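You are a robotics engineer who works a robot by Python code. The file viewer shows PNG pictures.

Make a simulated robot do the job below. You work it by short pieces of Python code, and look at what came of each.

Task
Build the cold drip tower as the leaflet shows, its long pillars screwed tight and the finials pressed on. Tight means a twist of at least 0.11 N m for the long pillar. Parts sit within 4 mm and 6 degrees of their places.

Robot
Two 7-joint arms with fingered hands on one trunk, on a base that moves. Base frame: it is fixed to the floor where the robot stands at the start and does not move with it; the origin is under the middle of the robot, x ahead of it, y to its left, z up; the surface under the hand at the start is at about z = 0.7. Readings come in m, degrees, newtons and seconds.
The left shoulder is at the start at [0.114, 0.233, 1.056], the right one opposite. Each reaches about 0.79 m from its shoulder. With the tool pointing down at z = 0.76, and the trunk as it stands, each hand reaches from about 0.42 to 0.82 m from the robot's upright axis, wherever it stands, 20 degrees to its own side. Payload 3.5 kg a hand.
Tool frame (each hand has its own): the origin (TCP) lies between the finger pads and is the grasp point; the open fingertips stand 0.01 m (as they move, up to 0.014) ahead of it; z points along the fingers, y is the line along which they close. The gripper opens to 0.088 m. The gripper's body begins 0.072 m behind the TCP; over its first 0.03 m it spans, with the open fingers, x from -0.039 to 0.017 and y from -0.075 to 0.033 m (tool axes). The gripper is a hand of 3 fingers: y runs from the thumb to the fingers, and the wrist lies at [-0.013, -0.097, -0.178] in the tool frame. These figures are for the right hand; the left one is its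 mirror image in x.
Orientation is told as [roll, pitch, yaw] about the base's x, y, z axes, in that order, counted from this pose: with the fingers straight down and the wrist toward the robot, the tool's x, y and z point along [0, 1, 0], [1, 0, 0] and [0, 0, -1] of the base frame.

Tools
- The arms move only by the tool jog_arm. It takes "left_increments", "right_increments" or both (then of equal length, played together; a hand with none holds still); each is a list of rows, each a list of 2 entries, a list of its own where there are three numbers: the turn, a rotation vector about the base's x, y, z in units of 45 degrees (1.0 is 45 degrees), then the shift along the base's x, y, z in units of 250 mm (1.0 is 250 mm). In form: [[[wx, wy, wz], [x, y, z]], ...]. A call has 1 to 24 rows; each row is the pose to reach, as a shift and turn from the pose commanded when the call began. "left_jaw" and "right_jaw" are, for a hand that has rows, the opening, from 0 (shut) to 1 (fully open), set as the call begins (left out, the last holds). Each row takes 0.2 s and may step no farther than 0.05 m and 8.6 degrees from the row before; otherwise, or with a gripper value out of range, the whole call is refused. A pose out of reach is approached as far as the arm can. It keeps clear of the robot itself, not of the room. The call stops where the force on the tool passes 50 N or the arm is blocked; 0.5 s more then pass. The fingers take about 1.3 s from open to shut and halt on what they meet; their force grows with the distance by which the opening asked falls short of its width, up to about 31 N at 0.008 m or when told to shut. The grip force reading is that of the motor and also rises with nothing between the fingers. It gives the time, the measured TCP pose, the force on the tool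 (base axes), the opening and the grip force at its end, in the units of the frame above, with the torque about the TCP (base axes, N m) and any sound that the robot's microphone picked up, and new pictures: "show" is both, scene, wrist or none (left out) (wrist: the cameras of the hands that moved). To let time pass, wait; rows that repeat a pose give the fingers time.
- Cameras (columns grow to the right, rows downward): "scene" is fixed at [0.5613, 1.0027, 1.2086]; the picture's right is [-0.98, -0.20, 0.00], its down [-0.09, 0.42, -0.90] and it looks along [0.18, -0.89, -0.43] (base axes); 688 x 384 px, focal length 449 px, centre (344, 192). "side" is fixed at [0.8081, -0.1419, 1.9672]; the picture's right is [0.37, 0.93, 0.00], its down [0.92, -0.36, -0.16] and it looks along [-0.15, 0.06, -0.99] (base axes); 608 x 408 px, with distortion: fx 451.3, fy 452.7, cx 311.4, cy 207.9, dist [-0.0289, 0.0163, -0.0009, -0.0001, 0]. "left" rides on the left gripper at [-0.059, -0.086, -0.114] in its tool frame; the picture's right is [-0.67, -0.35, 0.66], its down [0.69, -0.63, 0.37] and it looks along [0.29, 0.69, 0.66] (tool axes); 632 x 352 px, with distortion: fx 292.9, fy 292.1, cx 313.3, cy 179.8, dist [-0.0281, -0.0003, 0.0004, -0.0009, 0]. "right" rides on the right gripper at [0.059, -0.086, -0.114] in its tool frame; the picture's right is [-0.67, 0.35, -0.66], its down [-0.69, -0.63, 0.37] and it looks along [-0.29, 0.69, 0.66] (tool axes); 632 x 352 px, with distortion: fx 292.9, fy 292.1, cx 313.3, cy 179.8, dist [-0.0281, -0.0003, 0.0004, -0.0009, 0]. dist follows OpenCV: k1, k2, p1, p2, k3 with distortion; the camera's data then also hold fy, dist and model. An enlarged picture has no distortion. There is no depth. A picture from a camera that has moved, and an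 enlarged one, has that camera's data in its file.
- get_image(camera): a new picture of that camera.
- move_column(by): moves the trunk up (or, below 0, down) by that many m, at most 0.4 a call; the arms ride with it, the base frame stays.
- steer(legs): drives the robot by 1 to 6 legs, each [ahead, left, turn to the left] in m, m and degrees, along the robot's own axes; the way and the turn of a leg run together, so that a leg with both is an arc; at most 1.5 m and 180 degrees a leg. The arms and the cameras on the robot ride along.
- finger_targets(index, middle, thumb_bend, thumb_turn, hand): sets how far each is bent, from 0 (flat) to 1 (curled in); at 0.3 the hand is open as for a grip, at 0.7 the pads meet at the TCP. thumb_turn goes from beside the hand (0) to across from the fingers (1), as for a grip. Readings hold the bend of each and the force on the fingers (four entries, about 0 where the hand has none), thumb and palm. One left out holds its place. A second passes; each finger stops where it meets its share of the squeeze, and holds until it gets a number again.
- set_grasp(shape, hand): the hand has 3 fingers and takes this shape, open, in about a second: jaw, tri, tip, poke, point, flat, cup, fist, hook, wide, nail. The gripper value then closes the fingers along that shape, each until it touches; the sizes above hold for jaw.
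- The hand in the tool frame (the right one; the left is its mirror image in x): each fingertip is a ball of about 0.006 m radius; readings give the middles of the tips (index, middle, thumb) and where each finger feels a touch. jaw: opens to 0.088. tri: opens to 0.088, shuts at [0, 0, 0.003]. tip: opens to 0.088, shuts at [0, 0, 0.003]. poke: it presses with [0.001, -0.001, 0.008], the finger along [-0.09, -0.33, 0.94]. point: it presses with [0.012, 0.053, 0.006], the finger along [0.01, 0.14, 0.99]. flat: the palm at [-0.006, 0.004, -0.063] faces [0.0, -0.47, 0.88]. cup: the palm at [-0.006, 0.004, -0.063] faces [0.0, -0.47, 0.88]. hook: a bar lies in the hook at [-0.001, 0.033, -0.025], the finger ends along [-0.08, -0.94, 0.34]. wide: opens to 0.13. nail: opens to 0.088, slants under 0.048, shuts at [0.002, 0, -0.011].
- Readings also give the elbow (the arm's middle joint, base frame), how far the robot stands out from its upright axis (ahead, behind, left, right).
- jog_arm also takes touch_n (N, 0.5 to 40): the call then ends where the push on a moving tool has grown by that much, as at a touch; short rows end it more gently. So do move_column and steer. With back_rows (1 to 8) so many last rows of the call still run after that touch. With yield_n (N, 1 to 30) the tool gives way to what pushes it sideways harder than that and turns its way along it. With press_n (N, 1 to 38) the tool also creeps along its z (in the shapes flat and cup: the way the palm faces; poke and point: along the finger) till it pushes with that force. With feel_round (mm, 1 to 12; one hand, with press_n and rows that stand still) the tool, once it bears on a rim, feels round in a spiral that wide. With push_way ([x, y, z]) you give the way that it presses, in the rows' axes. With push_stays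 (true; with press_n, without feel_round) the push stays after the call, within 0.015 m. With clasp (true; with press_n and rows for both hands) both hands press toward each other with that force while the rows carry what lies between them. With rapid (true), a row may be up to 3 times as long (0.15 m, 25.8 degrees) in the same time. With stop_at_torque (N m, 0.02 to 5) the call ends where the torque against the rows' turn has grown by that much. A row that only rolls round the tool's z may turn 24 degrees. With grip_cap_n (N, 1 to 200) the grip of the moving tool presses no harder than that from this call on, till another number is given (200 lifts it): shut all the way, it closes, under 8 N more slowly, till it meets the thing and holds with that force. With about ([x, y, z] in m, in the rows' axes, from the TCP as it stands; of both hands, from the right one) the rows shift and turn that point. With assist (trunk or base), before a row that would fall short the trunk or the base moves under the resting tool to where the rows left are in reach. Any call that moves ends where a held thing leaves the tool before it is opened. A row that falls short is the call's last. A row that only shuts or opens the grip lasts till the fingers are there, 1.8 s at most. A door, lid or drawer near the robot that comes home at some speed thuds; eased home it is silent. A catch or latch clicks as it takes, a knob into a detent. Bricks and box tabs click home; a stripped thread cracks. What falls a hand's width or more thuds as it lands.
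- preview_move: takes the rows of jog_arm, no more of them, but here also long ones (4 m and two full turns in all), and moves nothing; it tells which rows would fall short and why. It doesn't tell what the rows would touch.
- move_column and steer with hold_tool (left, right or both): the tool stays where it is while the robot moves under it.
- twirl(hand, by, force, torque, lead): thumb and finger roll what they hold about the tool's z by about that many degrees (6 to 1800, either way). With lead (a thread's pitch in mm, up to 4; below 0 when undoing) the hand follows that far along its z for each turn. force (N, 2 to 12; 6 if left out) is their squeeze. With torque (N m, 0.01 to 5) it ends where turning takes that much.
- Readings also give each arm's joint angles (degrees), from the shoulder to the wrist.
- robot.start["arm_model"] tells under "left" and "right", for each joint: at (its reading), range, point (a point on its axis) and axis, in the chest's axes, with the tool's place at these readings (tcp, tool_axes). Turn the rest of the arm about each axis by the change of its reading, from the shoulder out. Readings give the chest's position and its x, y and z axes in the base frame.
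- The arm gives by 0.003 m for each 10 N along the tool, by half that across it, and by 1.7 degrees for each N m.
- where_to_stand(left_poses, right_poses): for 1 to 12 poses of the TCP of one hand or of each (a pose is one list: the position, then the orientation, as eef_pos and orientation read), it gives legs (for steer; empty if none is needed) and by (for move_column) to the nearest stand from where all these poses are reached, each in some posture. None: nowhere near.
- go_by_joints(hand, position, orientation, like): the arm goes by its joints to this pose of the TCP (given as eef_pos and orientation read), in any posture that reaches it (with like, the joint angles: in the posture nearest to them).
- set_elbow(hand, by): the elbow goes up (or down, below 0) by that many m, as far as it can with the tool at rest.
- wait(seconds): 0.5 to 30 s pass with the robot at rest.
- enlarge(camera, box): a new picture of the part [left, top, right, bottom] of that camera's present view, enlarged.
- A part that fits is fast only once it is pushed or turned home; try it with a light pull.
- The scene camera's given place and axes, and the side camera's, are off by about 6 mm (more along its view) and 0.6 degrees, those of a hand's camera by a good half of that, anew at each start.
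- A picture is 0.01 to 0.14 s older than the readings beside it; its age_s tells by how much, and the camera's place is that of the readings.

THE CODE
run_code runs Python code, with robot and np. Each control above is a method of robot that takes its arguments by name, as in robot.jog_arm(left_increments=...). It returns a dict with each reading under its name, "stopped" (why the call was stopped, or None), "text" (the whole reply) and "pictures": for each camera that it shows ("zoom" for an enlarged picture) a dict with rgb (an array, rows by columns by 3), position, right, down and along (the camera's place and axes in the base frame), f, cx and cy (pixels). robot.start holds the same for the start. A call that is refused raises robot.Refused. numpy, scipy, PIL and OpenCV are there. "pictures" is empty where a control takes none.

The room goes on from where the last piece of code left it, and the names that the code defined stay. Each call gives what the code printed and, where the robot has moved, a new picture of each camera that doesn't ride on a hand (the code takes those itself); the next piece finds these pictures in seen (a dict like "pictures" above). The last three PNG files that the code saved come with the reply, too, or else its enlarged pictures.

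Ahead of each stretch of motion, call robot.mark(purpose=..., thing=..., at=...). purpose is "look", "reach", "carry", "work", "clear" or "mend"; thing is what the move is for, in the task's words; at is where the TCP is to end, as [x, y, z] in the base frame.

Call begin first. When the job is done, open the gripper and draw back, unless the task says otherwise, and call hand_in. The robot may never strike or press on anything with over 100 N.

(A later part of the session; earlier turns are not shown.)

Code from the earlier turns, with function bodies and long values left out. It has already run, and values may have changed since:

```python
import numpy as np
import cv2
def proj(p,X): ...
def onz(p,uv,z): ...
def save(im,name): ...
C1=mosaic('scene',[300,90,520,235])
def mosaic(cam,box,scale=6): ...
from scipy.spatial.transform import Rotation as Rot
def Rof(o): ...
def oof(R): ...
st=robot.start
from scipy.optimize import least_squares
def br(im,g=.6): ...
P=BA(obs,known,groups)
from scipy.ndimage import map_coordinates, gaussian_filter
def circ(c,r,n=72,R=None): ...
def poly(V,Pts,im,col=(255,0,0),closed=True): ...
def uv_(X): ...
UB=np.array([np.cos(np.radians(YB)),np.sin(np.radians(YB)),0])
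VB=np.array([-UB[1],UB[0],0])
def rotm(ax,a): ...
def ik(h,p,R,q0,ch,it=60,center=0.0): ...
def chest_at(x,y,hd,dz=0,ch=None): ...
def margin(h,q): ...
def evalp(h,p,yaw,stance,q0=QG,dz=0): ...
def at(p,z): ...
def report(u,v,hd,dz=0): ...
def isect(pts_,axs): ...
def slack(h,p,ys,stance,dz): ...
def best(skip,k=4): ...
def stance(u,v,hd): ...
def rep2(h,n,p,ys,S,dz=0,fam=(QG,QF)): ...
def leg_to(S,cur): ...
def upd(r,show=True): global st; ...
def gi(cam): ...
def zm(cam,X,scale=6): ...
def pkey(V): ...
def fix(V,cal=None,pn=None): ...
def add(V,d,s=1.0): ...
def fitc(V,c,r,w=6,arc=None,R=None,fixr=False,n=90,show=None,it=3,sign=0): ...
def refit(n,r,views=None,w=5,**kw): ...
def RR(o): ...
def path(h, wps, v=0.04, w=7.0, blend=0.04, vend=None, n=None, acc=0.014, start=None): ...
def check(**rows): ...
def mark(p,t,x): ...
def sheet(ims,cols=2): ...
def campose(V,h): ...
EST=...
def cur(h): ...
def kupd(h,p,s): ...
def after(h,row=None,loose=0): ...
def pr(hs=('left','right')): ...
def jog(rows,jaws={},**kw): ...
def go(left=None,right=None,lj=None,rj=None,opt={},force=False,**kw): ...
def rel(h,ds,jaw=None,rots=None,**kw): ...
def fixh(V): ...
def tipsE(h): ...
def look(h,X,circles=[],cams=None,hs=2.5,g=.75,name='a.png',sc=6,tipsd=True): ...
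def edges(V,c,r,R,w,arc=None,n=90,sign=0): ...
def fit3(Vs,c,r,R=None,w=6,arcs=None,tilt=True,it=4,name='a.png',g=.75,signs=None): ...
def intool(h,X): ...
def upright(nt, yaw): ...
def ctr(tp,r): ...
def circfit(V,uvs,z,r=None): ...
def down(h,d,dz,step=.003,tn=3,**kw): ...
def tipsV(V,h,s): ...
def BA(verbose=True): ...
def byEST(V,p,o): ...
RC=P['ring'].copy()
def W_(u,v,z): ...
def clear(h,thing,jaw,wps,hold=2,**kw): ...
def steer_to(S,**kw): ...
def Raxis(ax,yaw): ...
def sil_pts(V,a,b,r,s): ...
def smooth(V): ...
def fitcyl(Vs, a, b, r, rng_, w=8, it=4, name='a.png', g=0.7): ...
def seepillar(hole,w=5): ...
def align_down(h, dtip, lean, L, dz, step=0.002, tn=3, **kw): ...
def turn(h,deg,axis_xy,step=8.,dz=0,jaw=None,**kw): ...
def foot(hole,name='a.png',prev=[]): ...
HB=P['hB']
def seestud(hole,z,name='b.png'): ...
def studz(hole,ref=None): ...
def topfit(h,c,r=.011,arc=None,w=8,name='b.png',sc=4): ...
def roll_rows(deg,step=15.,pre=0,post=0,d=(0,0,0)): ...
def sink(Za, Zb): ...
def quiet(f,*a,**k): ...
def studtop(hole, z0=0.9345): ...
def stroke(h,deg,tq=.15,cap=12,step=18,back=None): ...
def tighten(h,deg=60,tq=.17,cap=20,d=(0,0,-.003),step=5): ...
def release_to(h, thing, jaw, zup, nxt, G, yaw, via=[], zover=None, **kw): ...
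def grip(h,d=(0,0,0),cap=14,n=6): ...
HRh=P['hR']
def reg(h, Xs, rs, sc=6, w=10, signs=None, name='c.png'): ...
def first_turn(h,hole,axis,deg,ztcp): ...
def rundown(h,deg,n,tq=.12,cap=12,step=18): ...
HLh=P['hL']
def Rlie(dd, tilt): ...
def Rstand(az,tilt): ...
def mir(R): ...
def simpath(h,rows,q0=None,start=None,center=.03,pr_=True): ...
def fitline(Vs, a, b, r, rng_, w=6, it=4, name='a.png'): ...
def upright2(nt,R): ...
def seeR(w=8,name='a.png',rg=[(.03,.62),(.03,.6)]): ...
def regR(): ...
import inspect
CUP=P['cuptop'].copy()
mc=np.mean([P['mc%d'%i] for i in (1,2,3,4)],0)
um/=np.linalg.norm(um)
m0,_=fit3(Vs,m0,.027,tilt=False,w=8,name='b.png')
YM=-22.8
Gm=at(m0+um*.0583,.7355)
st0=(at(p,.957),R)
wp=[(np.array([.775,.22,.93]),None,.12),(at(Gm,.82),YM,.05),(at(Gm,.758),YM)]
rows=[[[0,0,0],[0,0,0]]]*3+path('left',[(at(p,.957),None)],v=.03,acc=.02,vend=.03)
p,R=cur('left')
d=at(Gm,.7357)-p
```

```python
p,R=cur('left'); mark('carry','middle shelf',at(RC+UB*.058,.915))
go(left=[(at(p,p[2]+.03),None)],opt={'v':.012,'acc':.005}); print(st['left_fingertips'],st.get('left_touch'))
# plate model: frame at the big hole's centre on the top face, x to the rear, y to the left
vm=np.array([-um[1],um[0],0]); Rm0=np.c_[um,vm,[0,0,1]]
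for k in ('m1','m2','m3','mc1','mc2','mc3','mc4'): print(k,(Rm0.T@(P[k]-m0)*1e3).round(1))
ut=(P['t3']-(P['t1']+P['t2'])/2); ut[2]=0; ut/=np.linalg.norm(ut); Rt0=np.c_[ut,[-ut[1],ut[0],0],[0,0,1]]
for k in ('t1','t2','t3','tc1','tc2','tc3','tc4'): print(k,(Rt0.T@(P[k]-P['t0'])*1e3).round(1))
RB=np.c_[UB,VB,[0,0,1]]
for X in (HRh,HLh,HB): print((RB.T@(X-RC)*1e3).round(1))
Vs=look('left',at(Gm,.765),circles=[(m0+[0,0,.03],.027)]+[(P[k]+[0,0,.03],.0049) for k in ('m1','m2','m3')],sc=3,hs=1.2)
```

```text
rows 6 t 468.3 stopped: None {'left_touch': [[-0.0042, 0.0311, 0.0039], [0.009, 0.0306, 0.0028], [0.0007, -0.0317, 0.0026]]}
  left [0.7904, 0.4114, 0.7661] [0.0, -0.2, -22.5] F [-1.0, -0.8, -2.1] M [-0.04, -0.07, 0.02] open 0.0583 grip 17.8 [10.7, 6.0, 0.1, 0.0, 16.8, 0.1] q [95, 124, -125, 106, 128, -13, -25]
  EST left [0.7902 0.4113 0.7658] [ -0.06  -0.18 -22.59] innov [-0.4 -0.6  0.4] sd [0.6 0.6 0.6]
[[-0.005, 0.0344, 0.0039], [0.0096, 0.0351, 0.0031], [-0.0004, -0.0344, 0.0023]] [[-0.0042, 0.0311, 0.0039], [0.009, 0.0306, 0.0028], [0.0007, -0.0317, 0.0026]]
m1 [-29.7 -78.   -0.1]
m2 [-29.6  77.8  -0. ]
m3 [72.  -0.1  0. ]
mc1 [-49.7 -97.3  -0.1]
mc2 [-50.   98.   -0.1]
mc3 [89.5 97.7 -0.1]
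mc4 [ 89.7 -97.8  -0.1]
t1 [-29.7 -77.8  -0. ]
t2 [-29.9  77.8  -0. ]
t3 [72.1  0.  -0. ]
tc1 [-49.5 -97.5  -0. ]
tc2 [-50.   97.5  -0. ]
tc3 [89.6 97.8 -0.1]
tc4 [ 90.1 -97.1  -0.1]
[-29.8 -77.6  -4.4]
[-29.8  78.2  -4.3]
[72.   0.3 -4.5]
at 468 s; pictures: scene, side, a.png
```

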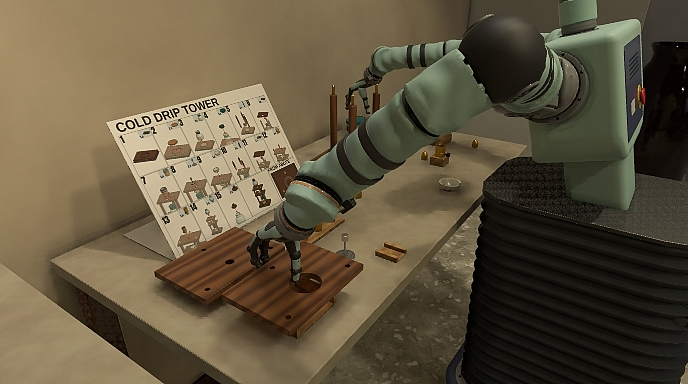

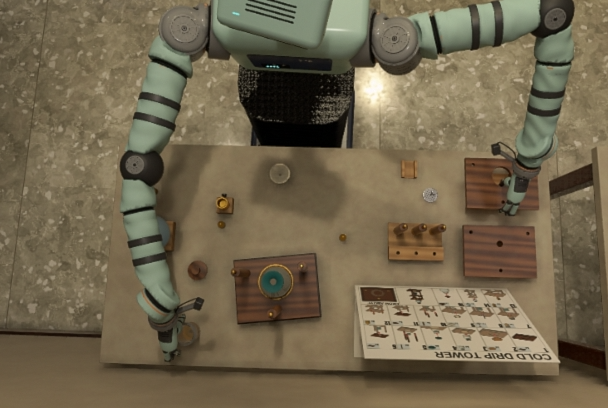

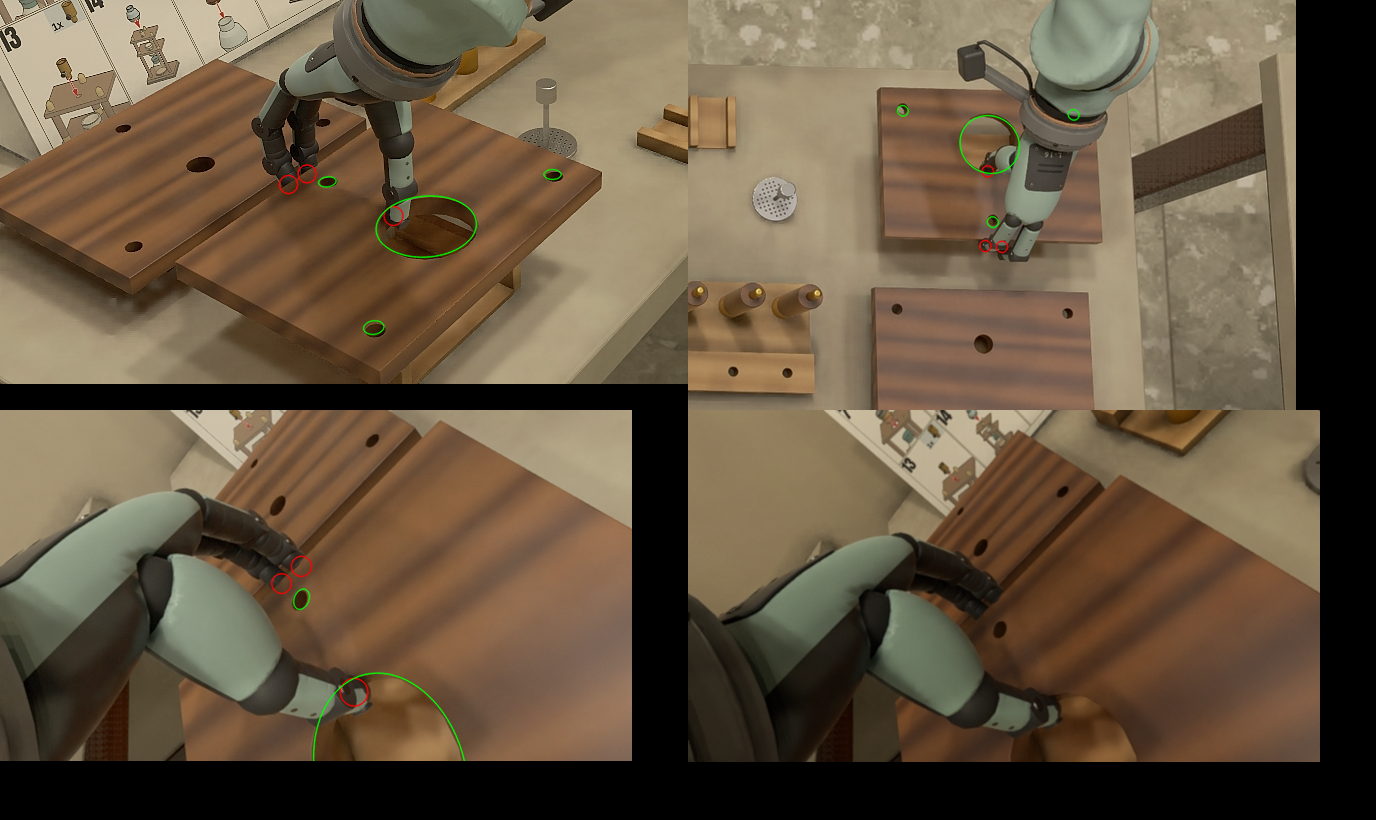

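```python
PH=np.array([[-.0298,-.0779,0],[-.0298,.0779,0],[.072,0,0]]); PC=np.array([[-.05,-.0975,0],[-.05,.0975,0],[.09,.0975,0],[.09,-.0975,0]])
def plate_model(r0,dz=0):
    pts=[];tg=[]
    for c,r,n in [(PH[0],.0049,24),(PH[1],.0049,24),(PH[2],.0049,24),(np.zeros(3),r0,48 if r0>.02 else 30)]:
        a=np.linspace(0,2*np.pi,n,endpoint=False); pts+=list(c+r*np.c_[np.cos(a),np.sin(a),0*a]); tg+=list(np.c_[-np.sin(a),np.cos(a),0*a])
    for i in range(4):
        a,b=PC[i],PC[(i+1)%4]
        for s in np.linspace(.03,.97,40): pts.append(a+s*(b-a)); tg.append((b-a)/np.linalg.norm(b-a))
    return np.array(pts),np.array(tg)
def fitmodel(Vs,M,c,R,w=4,it=4,name='a.png',dof=6,g=.7):
    c=np.array(c,float); pts,tg=M; ims_=[gaussian_filter(V['rgb'].astype(np.float32),(.7,.7,0)) for V in Vs]
    for k in range(it):
        E=[]
        for V,im in zip(Vs,ims_):
            H,W=im.shape[:2]; X=c+pts@R.T; u=proj(V,X); t=proj(V,X+1e-4*tg@R.T)-u; t/=np.linalg.norm(t,axis=1)[:,None]; nn=np.c_[t[:,1],-t[:,0]]
            ww=max(1.5,w/1.6**k); s=np.arange(-ww-.5,ww+.51,.25); Q=u[:,None]+s[None,:,None]*nn[:,None]
            prof=np.stack([map_coordinates(im[...,j],[Q[...,1],Q[...,0]],order=1,mode='nearest') for j in range(3)],-1)
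            gg=np.linalg.norm(prof[:,4:]-prof[:,:-4],axis=2); j=gg.argmax(1); pt_=u+s[2:-2][j][:,None]*nn
            ok=(u[:,0]>4)&(u[:,0]<W-4)&(u[:,1]>4)&(u[:,1]<H-4)&(gg.max(1)>4)&(j>0)&(j<gg.shape[1]-1)
            E.append((V,pts[ok],pt_[ok],nn[ok]))
        def f(x):
            Rn=Rot.from_rotvec(x[3:]*10).as_matrix()@R
            return np.concatenate([((proj(V,c+x[:3]+q@Rn.T)-pt_)*nn).sum(1) for V,q,pt_,nn in E]+[x*200])
        s_=least_squares(f,np.zeros(6),loss='cauchy',f_scale=.5,x_scale=1e-3); c=c+s_.x[:3]; R=Rot.from_rotvec(s_.x[3:]*10).as_matrix()@R
    ims=[]
    for V,q,pt_,nn in E:
        im=br(V['rgb'],g)
        for a in pt_: cv2.circle(im,(int(a[0]*8),int(a[1]*8)),8,(0,255,0),-1,cv2.LINE_AA,3)
        for a in proj(V,c+pts@R.T): cv2.circle(im,(int(a[0]*8),int(a[1]*8)),4,(255,0,0),-1,cv2.LINE_AA,3)
        ims.append(im)
    if name: save(sheet(ims),name)
    print('pose',c.round(4),'rpy',Rot.from_matrix(R).as_euler('xyz',degrees=True).round(2),'res',np.median(np.abs(s_.fun)).round(2))
    return c,R
MM=plate_model(.027)
Vs=[fix(zm('scene',mc+[0,0,.03],3.6)),fix(zm('side',mc+[0,0,.03],5))]
cm,Rm=fitmodel(Vs,MM,m0+[0,0,.03],Rm0)
p,R=cur('left'); relm=(R.T@(cm-p),R.T@Rm); print(relm[0]*1e3)
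Vh=fixh(gi('left')); ch_,Rh_=fitmodel([Vh],MM,cm,Rm,name='b.png'); print(R.T@(ch_-p)*1e3)
Vh0=Vh
```

```text
pose [0.7351 0.4354 0.7674] rpy [ -0.11  -0.51 -22.99] res 0.26
[  1.08231217 -60.08986321  -1.79176319]
pose [0.7341 0.4367 0.7683] rpy [ -0.06  -0.3  -22.65] res 0.07
[  1.84730131 -61.56672538  -2.67849709]
at 468 s; pictures: a.png, b.png
```

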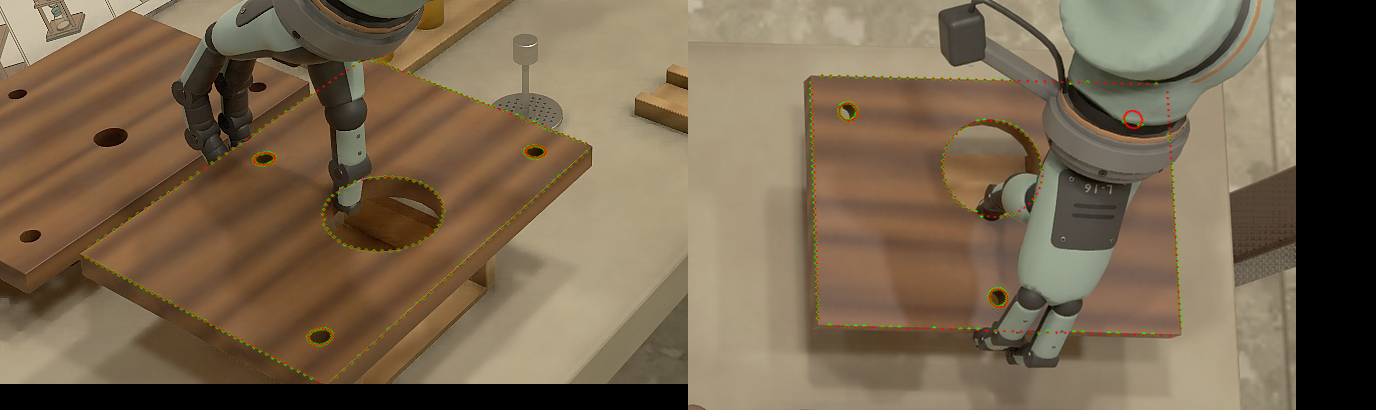

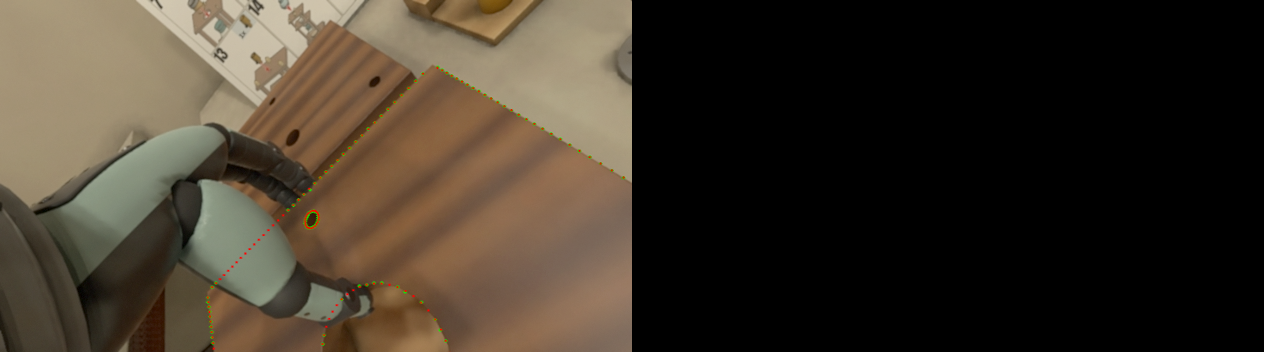

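```python
ST=[];ims=[]
for H_ in (HRh,HLh,HB):
    c=at(H_,.905); Vs=[fix(zm('side',c,14)),fix(zm('scene',at(c,.915),12))]
    c2,_=fit3(Vs,c,.011,tilt=False,w=8,name='b.png'); ST.append(c2); print('  vs hole',((c2-c)*1e3).round(1), studtop(c2)[0])
    for V in Vs:
        im=br(V['rgb'],.6); poly(V,circ(c2,.011),im); poly(V,circ(at(c2,.931),.004),im); ims.append(im[:384])
save(sheet(ims),'a.png')
ST=np.array(ST); STside=[zm('side',at(H_,.93),14) for H_ in (HRh,HLh,HB)]; STscene=[zm('scene',at(H_,.93),12) for H_ in (HRh,HLh,HB)]
```

```text
circle [ 0.7238 -0.3065  0.9049] normal [0. 0. 1.] res 0.39
  vs hole [ 0.1 -1.3 -0.1] 0.932050000000001
circle [ 0.7674 -0.1563  0.905 ] normal [0. 0. 1.] res 1.1
  vs hole [-1.2 -0.3 -0. ] 0.932350000000001
circle [ 0.8435 -0.2605  0.9049] normal [0. 0. 1.] res 0.74
  vs hole [-0.2 -0.5 -0.1] 0.932150000000001
at 468 s; pictures: b.png, a.png
```

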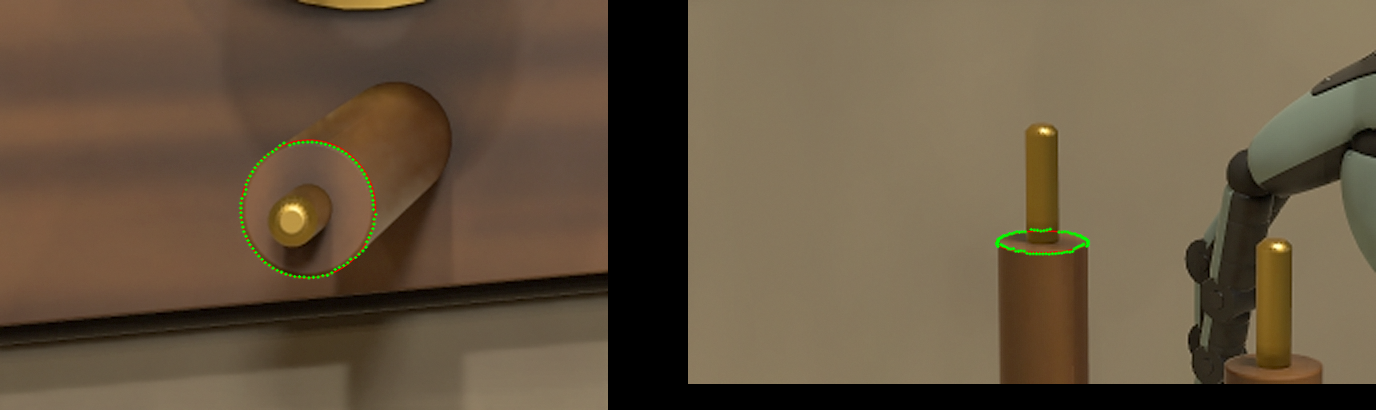

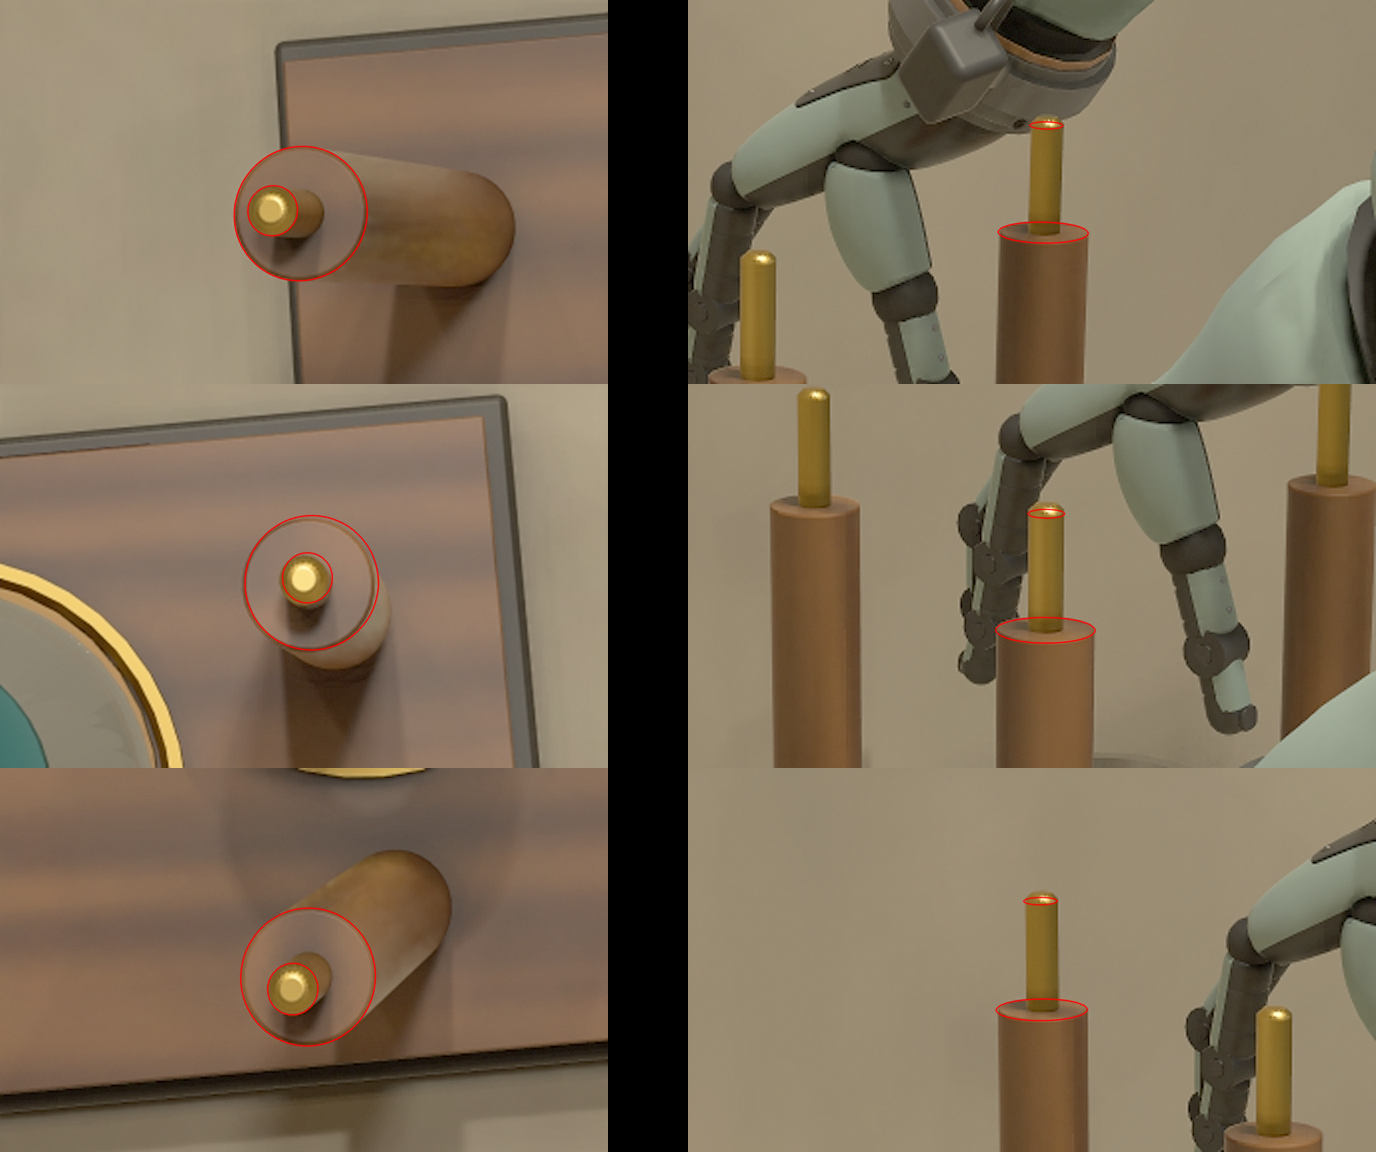

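```python
def bright(V,X,z,rad=.004,th=.75):
    W=fix(V); u=proj(W,at(X,z))[0]; im=gaussian_filter(V['rgb'].astype(float).sum(2),1); yy,xx=np.mgrid[:im.shape[0],:im.shape[1]]
    rp=np.linalg.norm(proj(W,at(X,z)+[rad,0,0])[0]-u); m=(xx-u[0])**2+(yy-u[1])**2<rp**2
    t=im[m].min()+th*(im[m].max()-im[m].min()); k=m&(im>t); return onz(W,(xx[k].mean(),yy[k].mean()),z)
ST=np.array([bright(V,H_,.933) for V,H_ in zip(STside,(HRh,HLh,HB))]); print(ST, (ST-np.array([HRh,HLh,HB]))*1e3)
def procr(A,B):
    a=A[:,:2]-A[:,:2].mean(0); b=B[:,:2]-B[:,:2].mean(0); th=np.arctan2((a[:,0]*b[:,1]-a[:,1]*b[:,0]).sum(),(a*b).sum()); R=rotm([0,0,1],th); t=B.mean(0)-R@A.mean(0)
    print('yaw',np.degrees(th).round(2),'res',((A@R.T+t-B)*1e3)[:,:2].round(1).tolist()); return t,R
tM,RM=procr(PH,ST); print(tM)
def tcp_for(c,Rp,rel_): R=Rp@rel_[1].T; return c-R@rel_[0],R
pH,RH=tcp_for(at(tM,.933+.012+.008),RM,relm); print(pH,oof(RH))
p,R=cur('left')
wp=[(at(W_(.575,.67,0),.875),None,.05),(at(W_(.74,.38,0),.968),None,.08),(at(pH,.966),RH,.012),(pH,RH)]
rows=path('left',wp,v=.036,acc=.008); print(len(rows)); o=simpath('left',rows); print(check(left=path('left',wp,n=24)))
for q,e,pt,pp,RR_ in o: print(uv_(pp).round(3),end=' ')
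```

```text
[[ 0.72277754 -0.30493414  0.933     ]
 [ 0.76715092 -0.15681599  0.933     ]
 [ 0.84179831 -0.2592224   0.933     ]] [[ -0.91502217   0.2995447  202.61717767]
 [ -1.4557646   -0.81438462 202.52709744]
 [ -1.86081397   0.69696601 202.67190618]]
yaw -16.55 res [[-0.2, -0.4], [-0.3, 0.8], [0.5, -0.4]]
[ 0.77328009 -0.23914702  0.933     ]
[ 0.83069098 -0.25688395  0.95086337] [  0.05312608   0.32790826 -16.13790256]
28
    [  93.  124. -122.  106.  127.  -13.  -23.] 0.0 elb [0.49 0.49 1.14] wr [0.71 0.46 0.95] tcp [0.79 0.41 0.77]
    [  84.  130. -105.  110.  121.  -23.   -8.] 0.0 elb [0.46 0.49 1.16] wr [0.7  0.45 1.01] tcp [0.79 0.4  0.83]
    [ 75. 130. -81. 119. 107. -34.  25.] 0.0 elb [0.47 0.48 1.18] wr [0.71 0.37 1.07] tcp [0.8  0.33 0.89]
    [ 75. 119. -65. 124.  96. -53.  57.] 0.0 elb [0.52 0.47 1.16] wr [0.72 0.27 1.1 ] tcp [0.81 0.23 0.92]
    [ 82.  99. -56. 121.  97. -79.  79.] 0.0 elb [0.61 0.43 1.12] wr [0.73 0.17 1.13] tcp [0.82 0.13 0.95]
    [ 93.  78. -59. 112.  98. -97.  94.] 0.0 elb [0.68 0.34 1.1 ] wr [0.74 0.07 1.14] tcp [0.83 0.02 0.97]
    [ 100.   58.  -64.   98.   96. -104.  102.] 0.0 elb [0.71 0.24 1.1 ] wr [ 0.74 -0.04  1.15] tcp [ 0.83 -0.08  0.97]
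    [ 106.   39.  -66.   78.   93. -104.  101.] 0.0 elb [0.7  0.14 1.1 ] wr [ 0.74 -0.14  1.14] tcp [ 0.83 -0.18  0.97]
    [ 110.   26.  -67.   58.   89. -101.   95.] 0.0 elb [0.67 0.07 1.1 ] wr [ 0.74 -0.2   1.14] tcp [ 0.83 -0.24  0.97]
    [110.  22. -67.  54.  87. -98.  94.] 0.0 elb [0.66 0.06 1.09] wr [ 0.74 -0.22  1.13] tcp [ 0.83 -0.26  0.95]
    [110.  22. -67.  54.  87. -98.  94.] 0.0 elb [0.66 0.06 1.09] wr [ 0.74 -0.22  1.13] tcp [ 0.83 -0.26  0.95]
True
[0.569 0.685 0.771] [0.57  0.683 0.784] [0.571 0.68  0.804] [0.572 0.676 0.831] [0.579 0.664 0.862] [0.592 0.64  0.883] [0.608 0.611 0.894] [0.625 0.582 0.903] [0.642 0.553 0.912] [0.658 0.524 0.922] [0.675 0.495 0.931] [0.691 0.466 0.94 ] [0.708 0.436 0.95 ] [0.724 0.407 0.957] [0.74  0.376 0.963] [0.754 0.345 0.966] [0.768 0.313 0.968] [0.782 0.281 0.967] [0.796 0.249 0.967] [0.809 0.217 0.967] [0.823 0.185 0.967] [0.835 0.158 0.966] [0.845 0.134 0.966] [0.853 0.114 0.966] [0.86  0.098 0.966] [0.864 0.088 0.962] [0.865 0.086 0.955] [0.865 0.086 0.951]
at 468 s; pictures: scene, side
```

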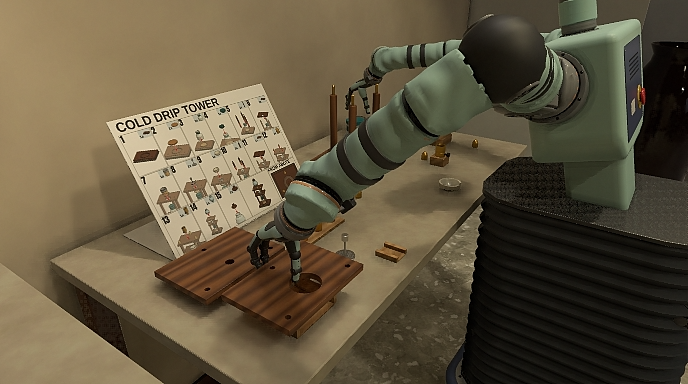

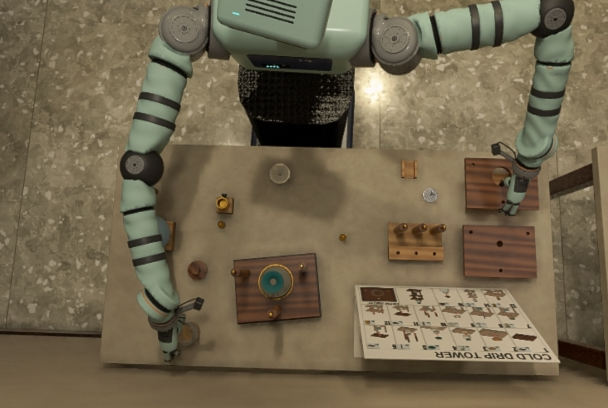

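```python
tM=np.array([.7739,-.2397,.933]); RM=rotm([0,0,1],np.radians(-16.65))
pH,RH=tcp_for(at(tM,.933+.012+.008),RM,relm)
wp=[(at(W_(.575,.67,0),.875),None,.05),(at(W_(.74,.38,0),.968),None,.08),(at(pH,.966),RH,.012),(pH,RH)]
mark('carry','middle shelf',at(pH,.915))
go(left=wp,opt={'v':.036,'acc':.008}); print(st['left_fingertips'])
p,R=cur('left'); c0=p+R@relm[0]; R0=R@relm[1]
Vs=[fix(zm('scene',c0+UB*.02,6)),fix(zm('side',c0+UB*.02,4.5))]
cm2,Rm2=fitmodel(Vs,MM,c0,R0); print('pred',c0.round(4))
Vh=fixh(gi('left')); c3,R3=fitmodel([Vh],MM,p+R@(np.array([1.85,-61.57,-2.68])*1e-3),R0,name='b.png'); print(R.T@(c3-p)*1e3)
```

```text
rows 24 t 474.2 stopped: None {'left_touch': [[-0.0051, 0.0305, 0.0045], [0.0084, 0.0309, 0.0033], [-0.0004, -0.0313, 0.0031]]}
  left [0.8304, -0.2579, 0.9506] [0.3, 0.5, -16.2] F [0.2, -1.1, -2.3] M [-0.04, -0.08, 0.01] open 0.058 grip 18.1 [10.5, 6.0, 0.0, 0.0, 16.5, 0.1] q [112, 25, -72, 57, 91, -97, 96]
  EST left [ 0.8307 -0.2584  0.9505] [  0.21   0.59 -16.31] innov [-0.9 -1.2 -0.5] sd [0.9 0.9 0.9]
[[-0.0057, 0.0346, 0.0038], [0.0096, 0.0351, 0.0031], [-0.0004, -0.0344, 0.0023]]
pose [ 0.7738 -0.2391  0.9509] rpy [ -0.56  -0.3  -16.63] res 0.29
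pred [ 0.7733 -0.2405  0.9529]
pose [ 0.7722 -0.2392  0.9525] rpy [ -0.74  -0.18 -16.46] res 0.21
[  1.98696595 -61.5530043   -1.39615601]
at 474 s; pictures: scene, side, a.png, b.png
```

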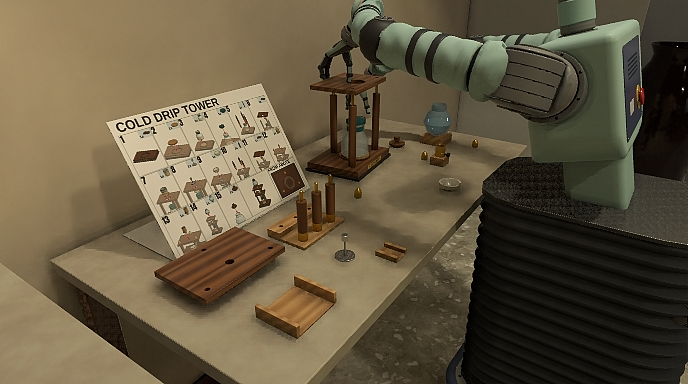

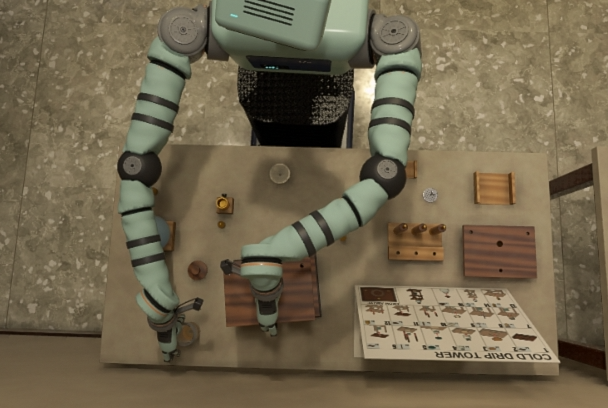

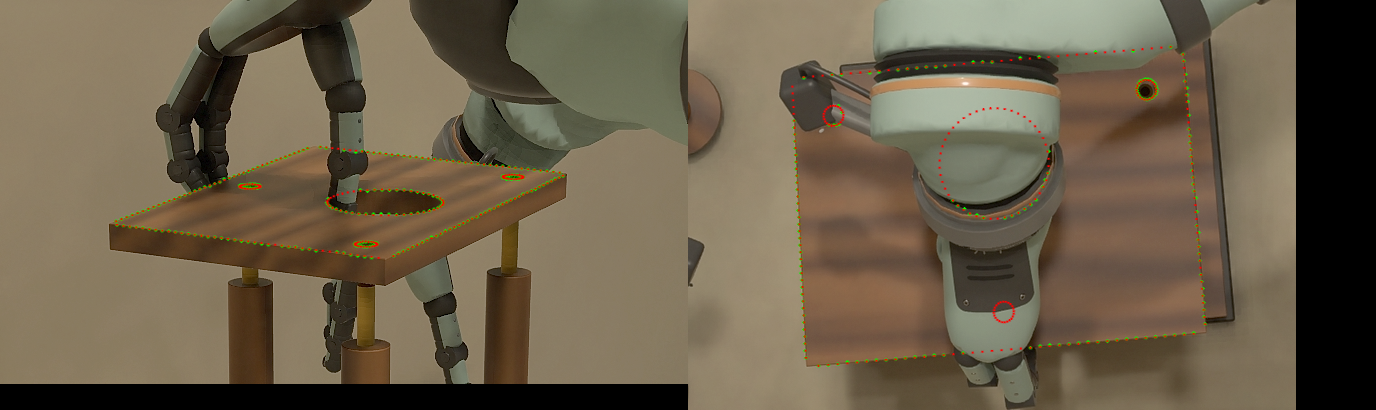

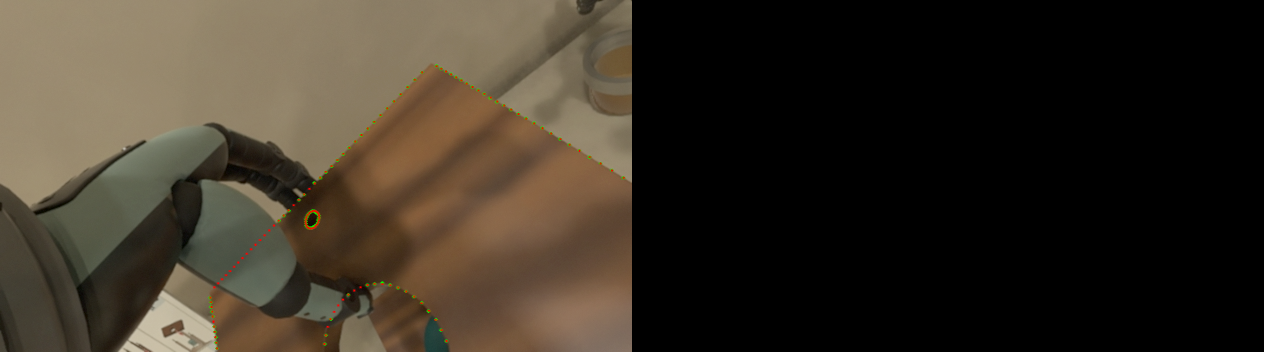

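```python
p,R=cur('left'); mark('carry','middle shelf',at(p,.915))
n=10; dz=.037; rv=rotm([0,0,1],np.radians(-16.6))@np.array([.5,.25,0])
rel('left',[np.array([.0001,-.0006,0])*min(1,(i+1)/2)+[0,0,-dz*(i+1)/n] for i in range(n)],rots=[rv*min(1,(i+1)/2) for i in range(n)],touch_n=4)
p,R=cur('left'); c0=p+R@relm[0]-[0,0,.001]; R0=R@relm[1]
Vs=[fix(zm('scene',c0+UB*.02,6)),fix(zm('side',c0+UB*.02,4.5))]
cm2,Rm2=fitmodel(Vs,MM,c0,R0); print('pred',c0.round(4))
```

```text
t 477.1 stopped: stopped in row 10 (left hand): the force on the tool changed by as much as was asked; the commanded pose now lies on the row's line, as far along as the tool got {'left_touch': [[-0.0058, 0.0308, 0.0041], [0.0088, 0.0316, 0.0021], [0.0002, -0.0305, 0.003]], 'stopped in row 10 (left hand)': "the force on the tool changed by as much as was asked; the commanded pose now lies on the row's line, as far along as the tool got"}
  left [0.8314, -0.2588, 0.9167] [0.9, 0.8, -16.2] F [0.5, 0.6, 0.9] M [-0.03, -0.08, 0.04] open 0.0582 grip 18.7 [11.1, 6.2, 0.1, 0.1, 16.6, 0.1] q [109, 24, -73, 58, 88, -95, 96]
  EST left [ 0.8313 -0.2588  0.9161] [91.11 36.73 20.96] innov [0.9 0.3 2.6] sd [0.9 0.9 1.1]
pose [ 0.7872 -0.2728  0.8789] rpy [-89.75 -37.27  20.71] res 0.59
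pred [ 0.7857 -0.273   0.8785]
at 477 s; pictures: scene, side, a.png
```

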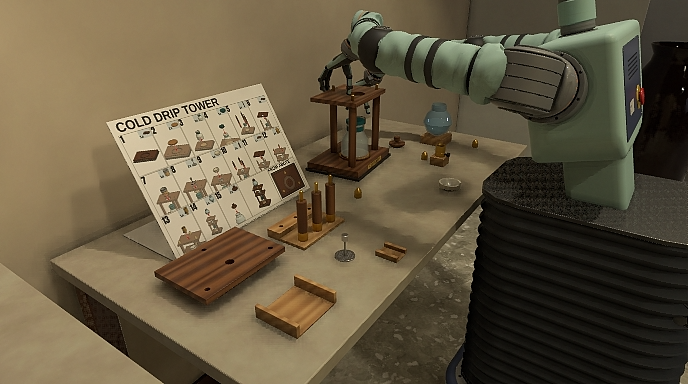

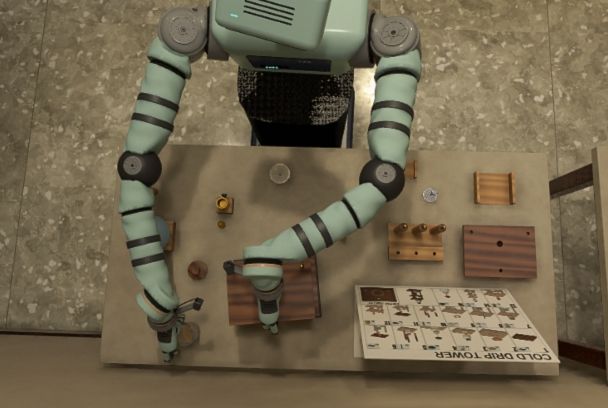

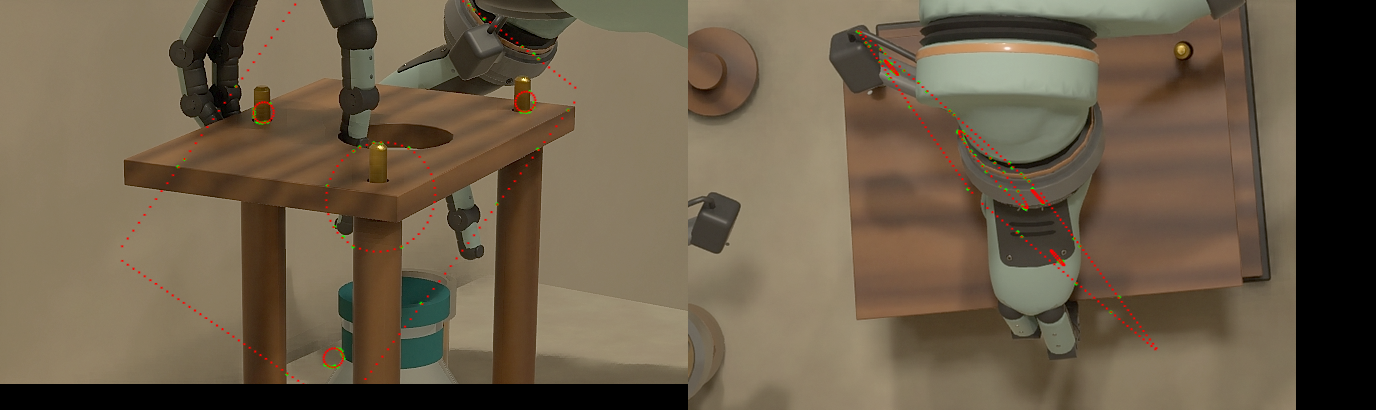

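```python
import types
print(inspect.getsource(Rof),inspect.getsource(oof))
def gnames(co):
    s=set(co.co_names)
    for k in co.co_consts:
        if isinstance(k,types.CodeType): s|=gnames(k)
    return s
import dis
def gl(co):
    s={i.argval for i in dis.get_instructions(co) if i.opname=='LOAD_GLOBAL'}
    for k in co.co_consts:
        if isinstance(k,types.CodeType): s|=gl(k)
    return s
G_=globals(); used={}
for k,f in list(G_.items()):
    if isinstance(f,types.FunctionType) and f.__globals__ is G_:
        for nm in gl(f.__code__):
            if nm in G_ and not callable(G_[nm]) and not isinstance(G_[nm],types.ModuleType): used.setdefault(nm,[]).append(k)
print(used)
R0=np.array([[0,1,0],[1,0,0],[0,0,-1.]]).T
EST['left'][1]=Rof(st['left_orientation']); after('left')
p,R=cur('left'); cq=p+R@relm[0]-[0,0,.001]
Vs=[fix(zm('scene',cq+UB*.02,6)),fix(zm('side',cq+UB*.02,4.5))]
cm2,Rm2=fitmodel(Vs,MM,cq,RM); print('pred',cq.round(4))
```

```text
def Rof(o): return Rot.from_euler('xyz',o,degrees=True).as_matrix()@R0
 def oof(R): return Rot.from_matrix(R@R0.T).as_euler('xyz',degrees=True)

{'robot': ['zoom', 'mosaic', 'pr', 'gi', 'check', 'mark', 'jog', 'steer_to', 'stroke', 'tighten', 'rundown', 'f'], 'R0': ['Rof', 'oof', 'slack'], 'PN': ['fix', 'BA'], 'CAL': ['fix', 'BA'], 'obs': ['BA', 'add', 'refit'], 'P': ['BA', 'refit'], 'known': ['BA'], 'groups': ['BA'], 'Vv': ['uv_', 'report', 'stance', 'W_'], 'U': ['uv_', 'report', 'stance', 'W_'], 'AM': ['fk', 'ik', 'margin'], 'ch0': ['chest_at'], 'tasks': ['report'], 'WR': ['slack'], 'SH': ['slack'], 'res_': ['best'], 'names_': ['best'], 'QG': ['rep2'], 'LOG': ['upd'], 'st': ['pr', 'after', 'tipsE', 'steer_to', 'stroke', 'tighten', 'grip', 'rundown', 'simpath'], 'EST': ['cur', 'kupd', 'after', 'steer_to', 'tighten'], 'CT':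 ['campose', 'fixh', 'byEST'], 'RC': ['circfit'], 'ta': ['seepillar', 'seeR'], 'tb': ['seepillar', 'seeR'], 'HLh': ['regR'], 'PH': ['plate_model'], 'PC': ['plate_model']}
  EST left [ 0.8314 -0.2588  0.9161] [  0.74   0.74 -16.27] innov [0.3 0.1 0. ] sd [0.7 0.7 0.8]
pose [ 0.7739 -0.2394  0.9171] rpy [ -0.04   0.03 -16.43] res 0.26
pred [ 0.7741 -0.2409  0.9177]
at 477 s; pictures: a.png
```

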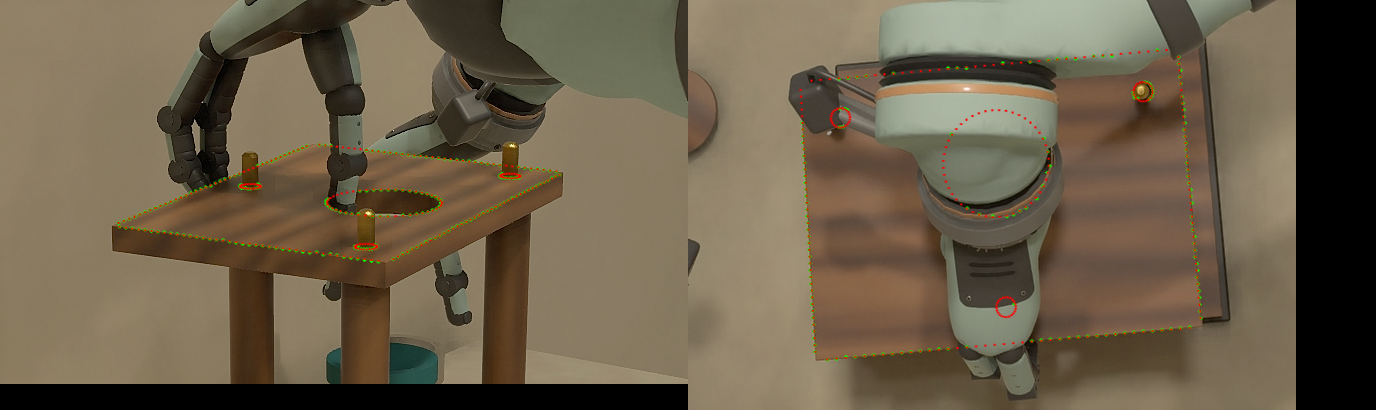

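```python
SHC=cm2.copy()
Va=fixh(zm('right',at(CUP,.75),2.2)); Vb=fix(zm('scene',at(P['sieve'],.727),9)); Vc=fix(zm('side',P['sieve'],14)); Vd=fix(zm('scene',at(P['dish'],.712),12)); Ve=fix(zm('side',P['dish'],12))
ia=br(Va['rgb'],.6)
for z,r in ((.768,.0295),(.750,.0295),(.7007,.0265)): poly(Va,circ(at(CUP,z),r),ia,(0,255,0))
print(P['sieve'],P['dish'],P['dishhole'])
save(sheet([ia,br(Vb['rgb'],.7),br(Vc['rgb'],.8),br(Vd['rgb'],.8),br(Ve['rgb'],.8),br(C1['rgb'][:1,:1],.8) if False else br(Va['rgb'],.6)]),'a.png')
```

```text
[0.70687843 0.25091139 0.7524241 ] [ 0.49550018 -0.12436505  0.71939575] [ 0.49557046 -0.12427123  0.70324519]
at 477 s; pictures: a.png
```

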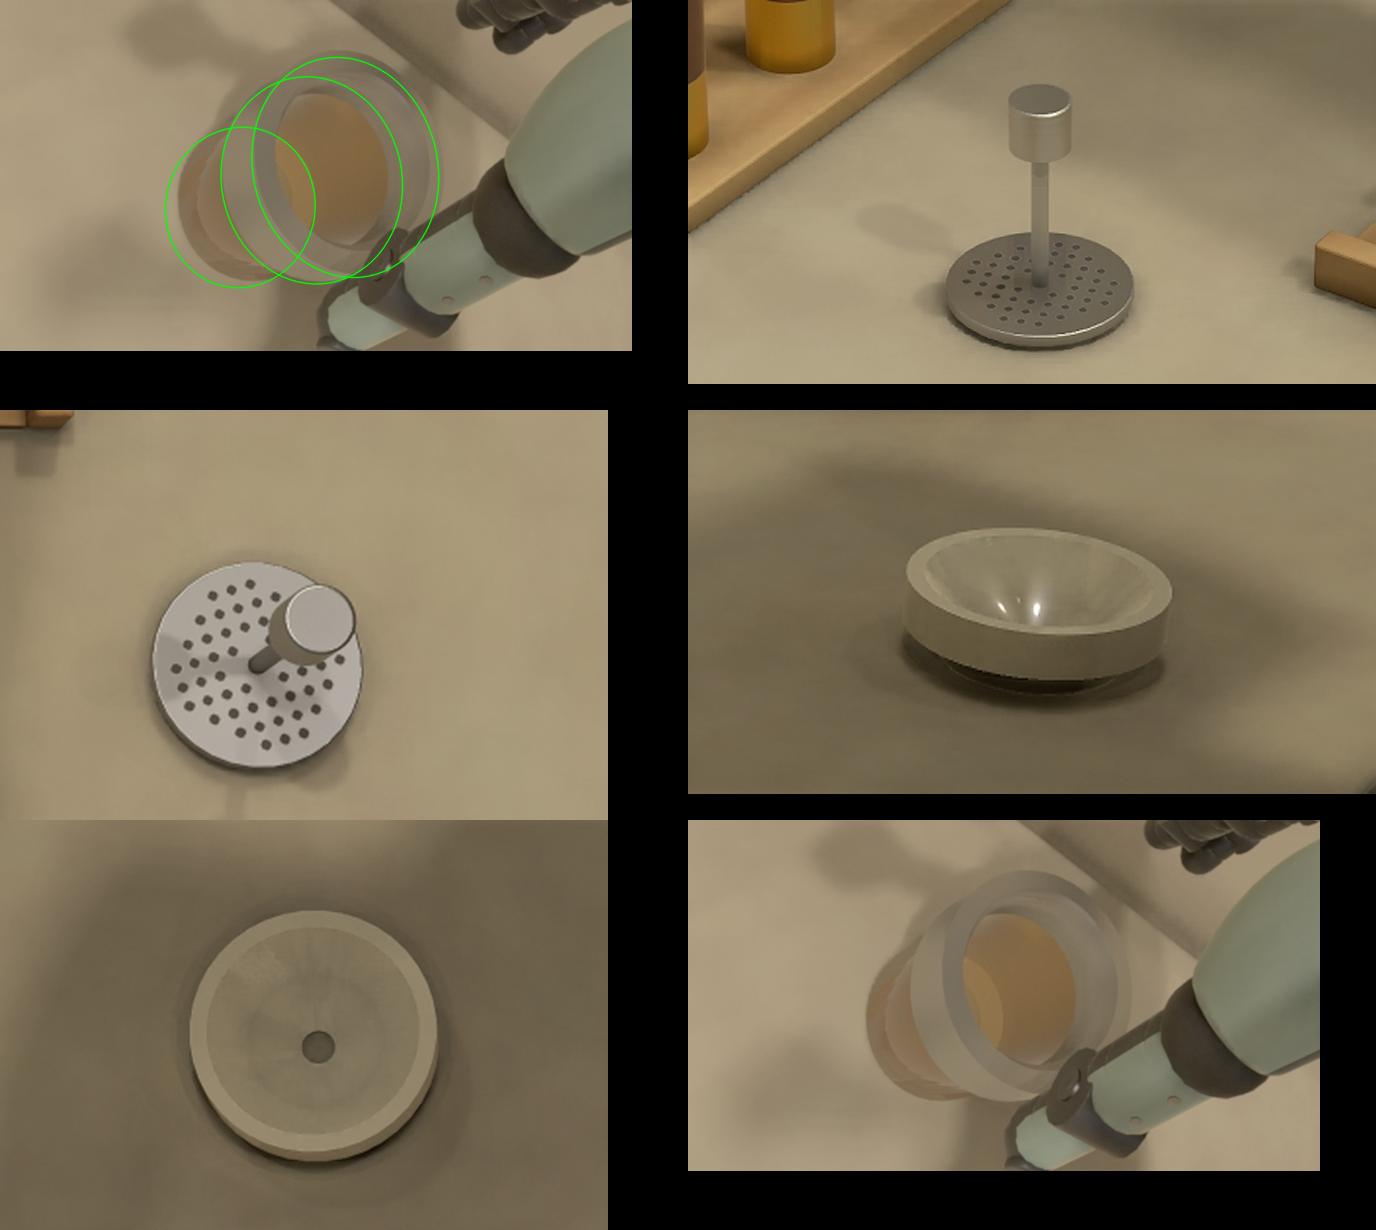

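```python
M_=mosaic('scene',[105,85,310,260],7)
im=M_['rgb'] if isinstance(M_,dict) else M_
save(br(im,.9),'a.png'); print(im.shape)
```

```text
(1225, 1435, 3)
at 477 s; pictures: a.png
```

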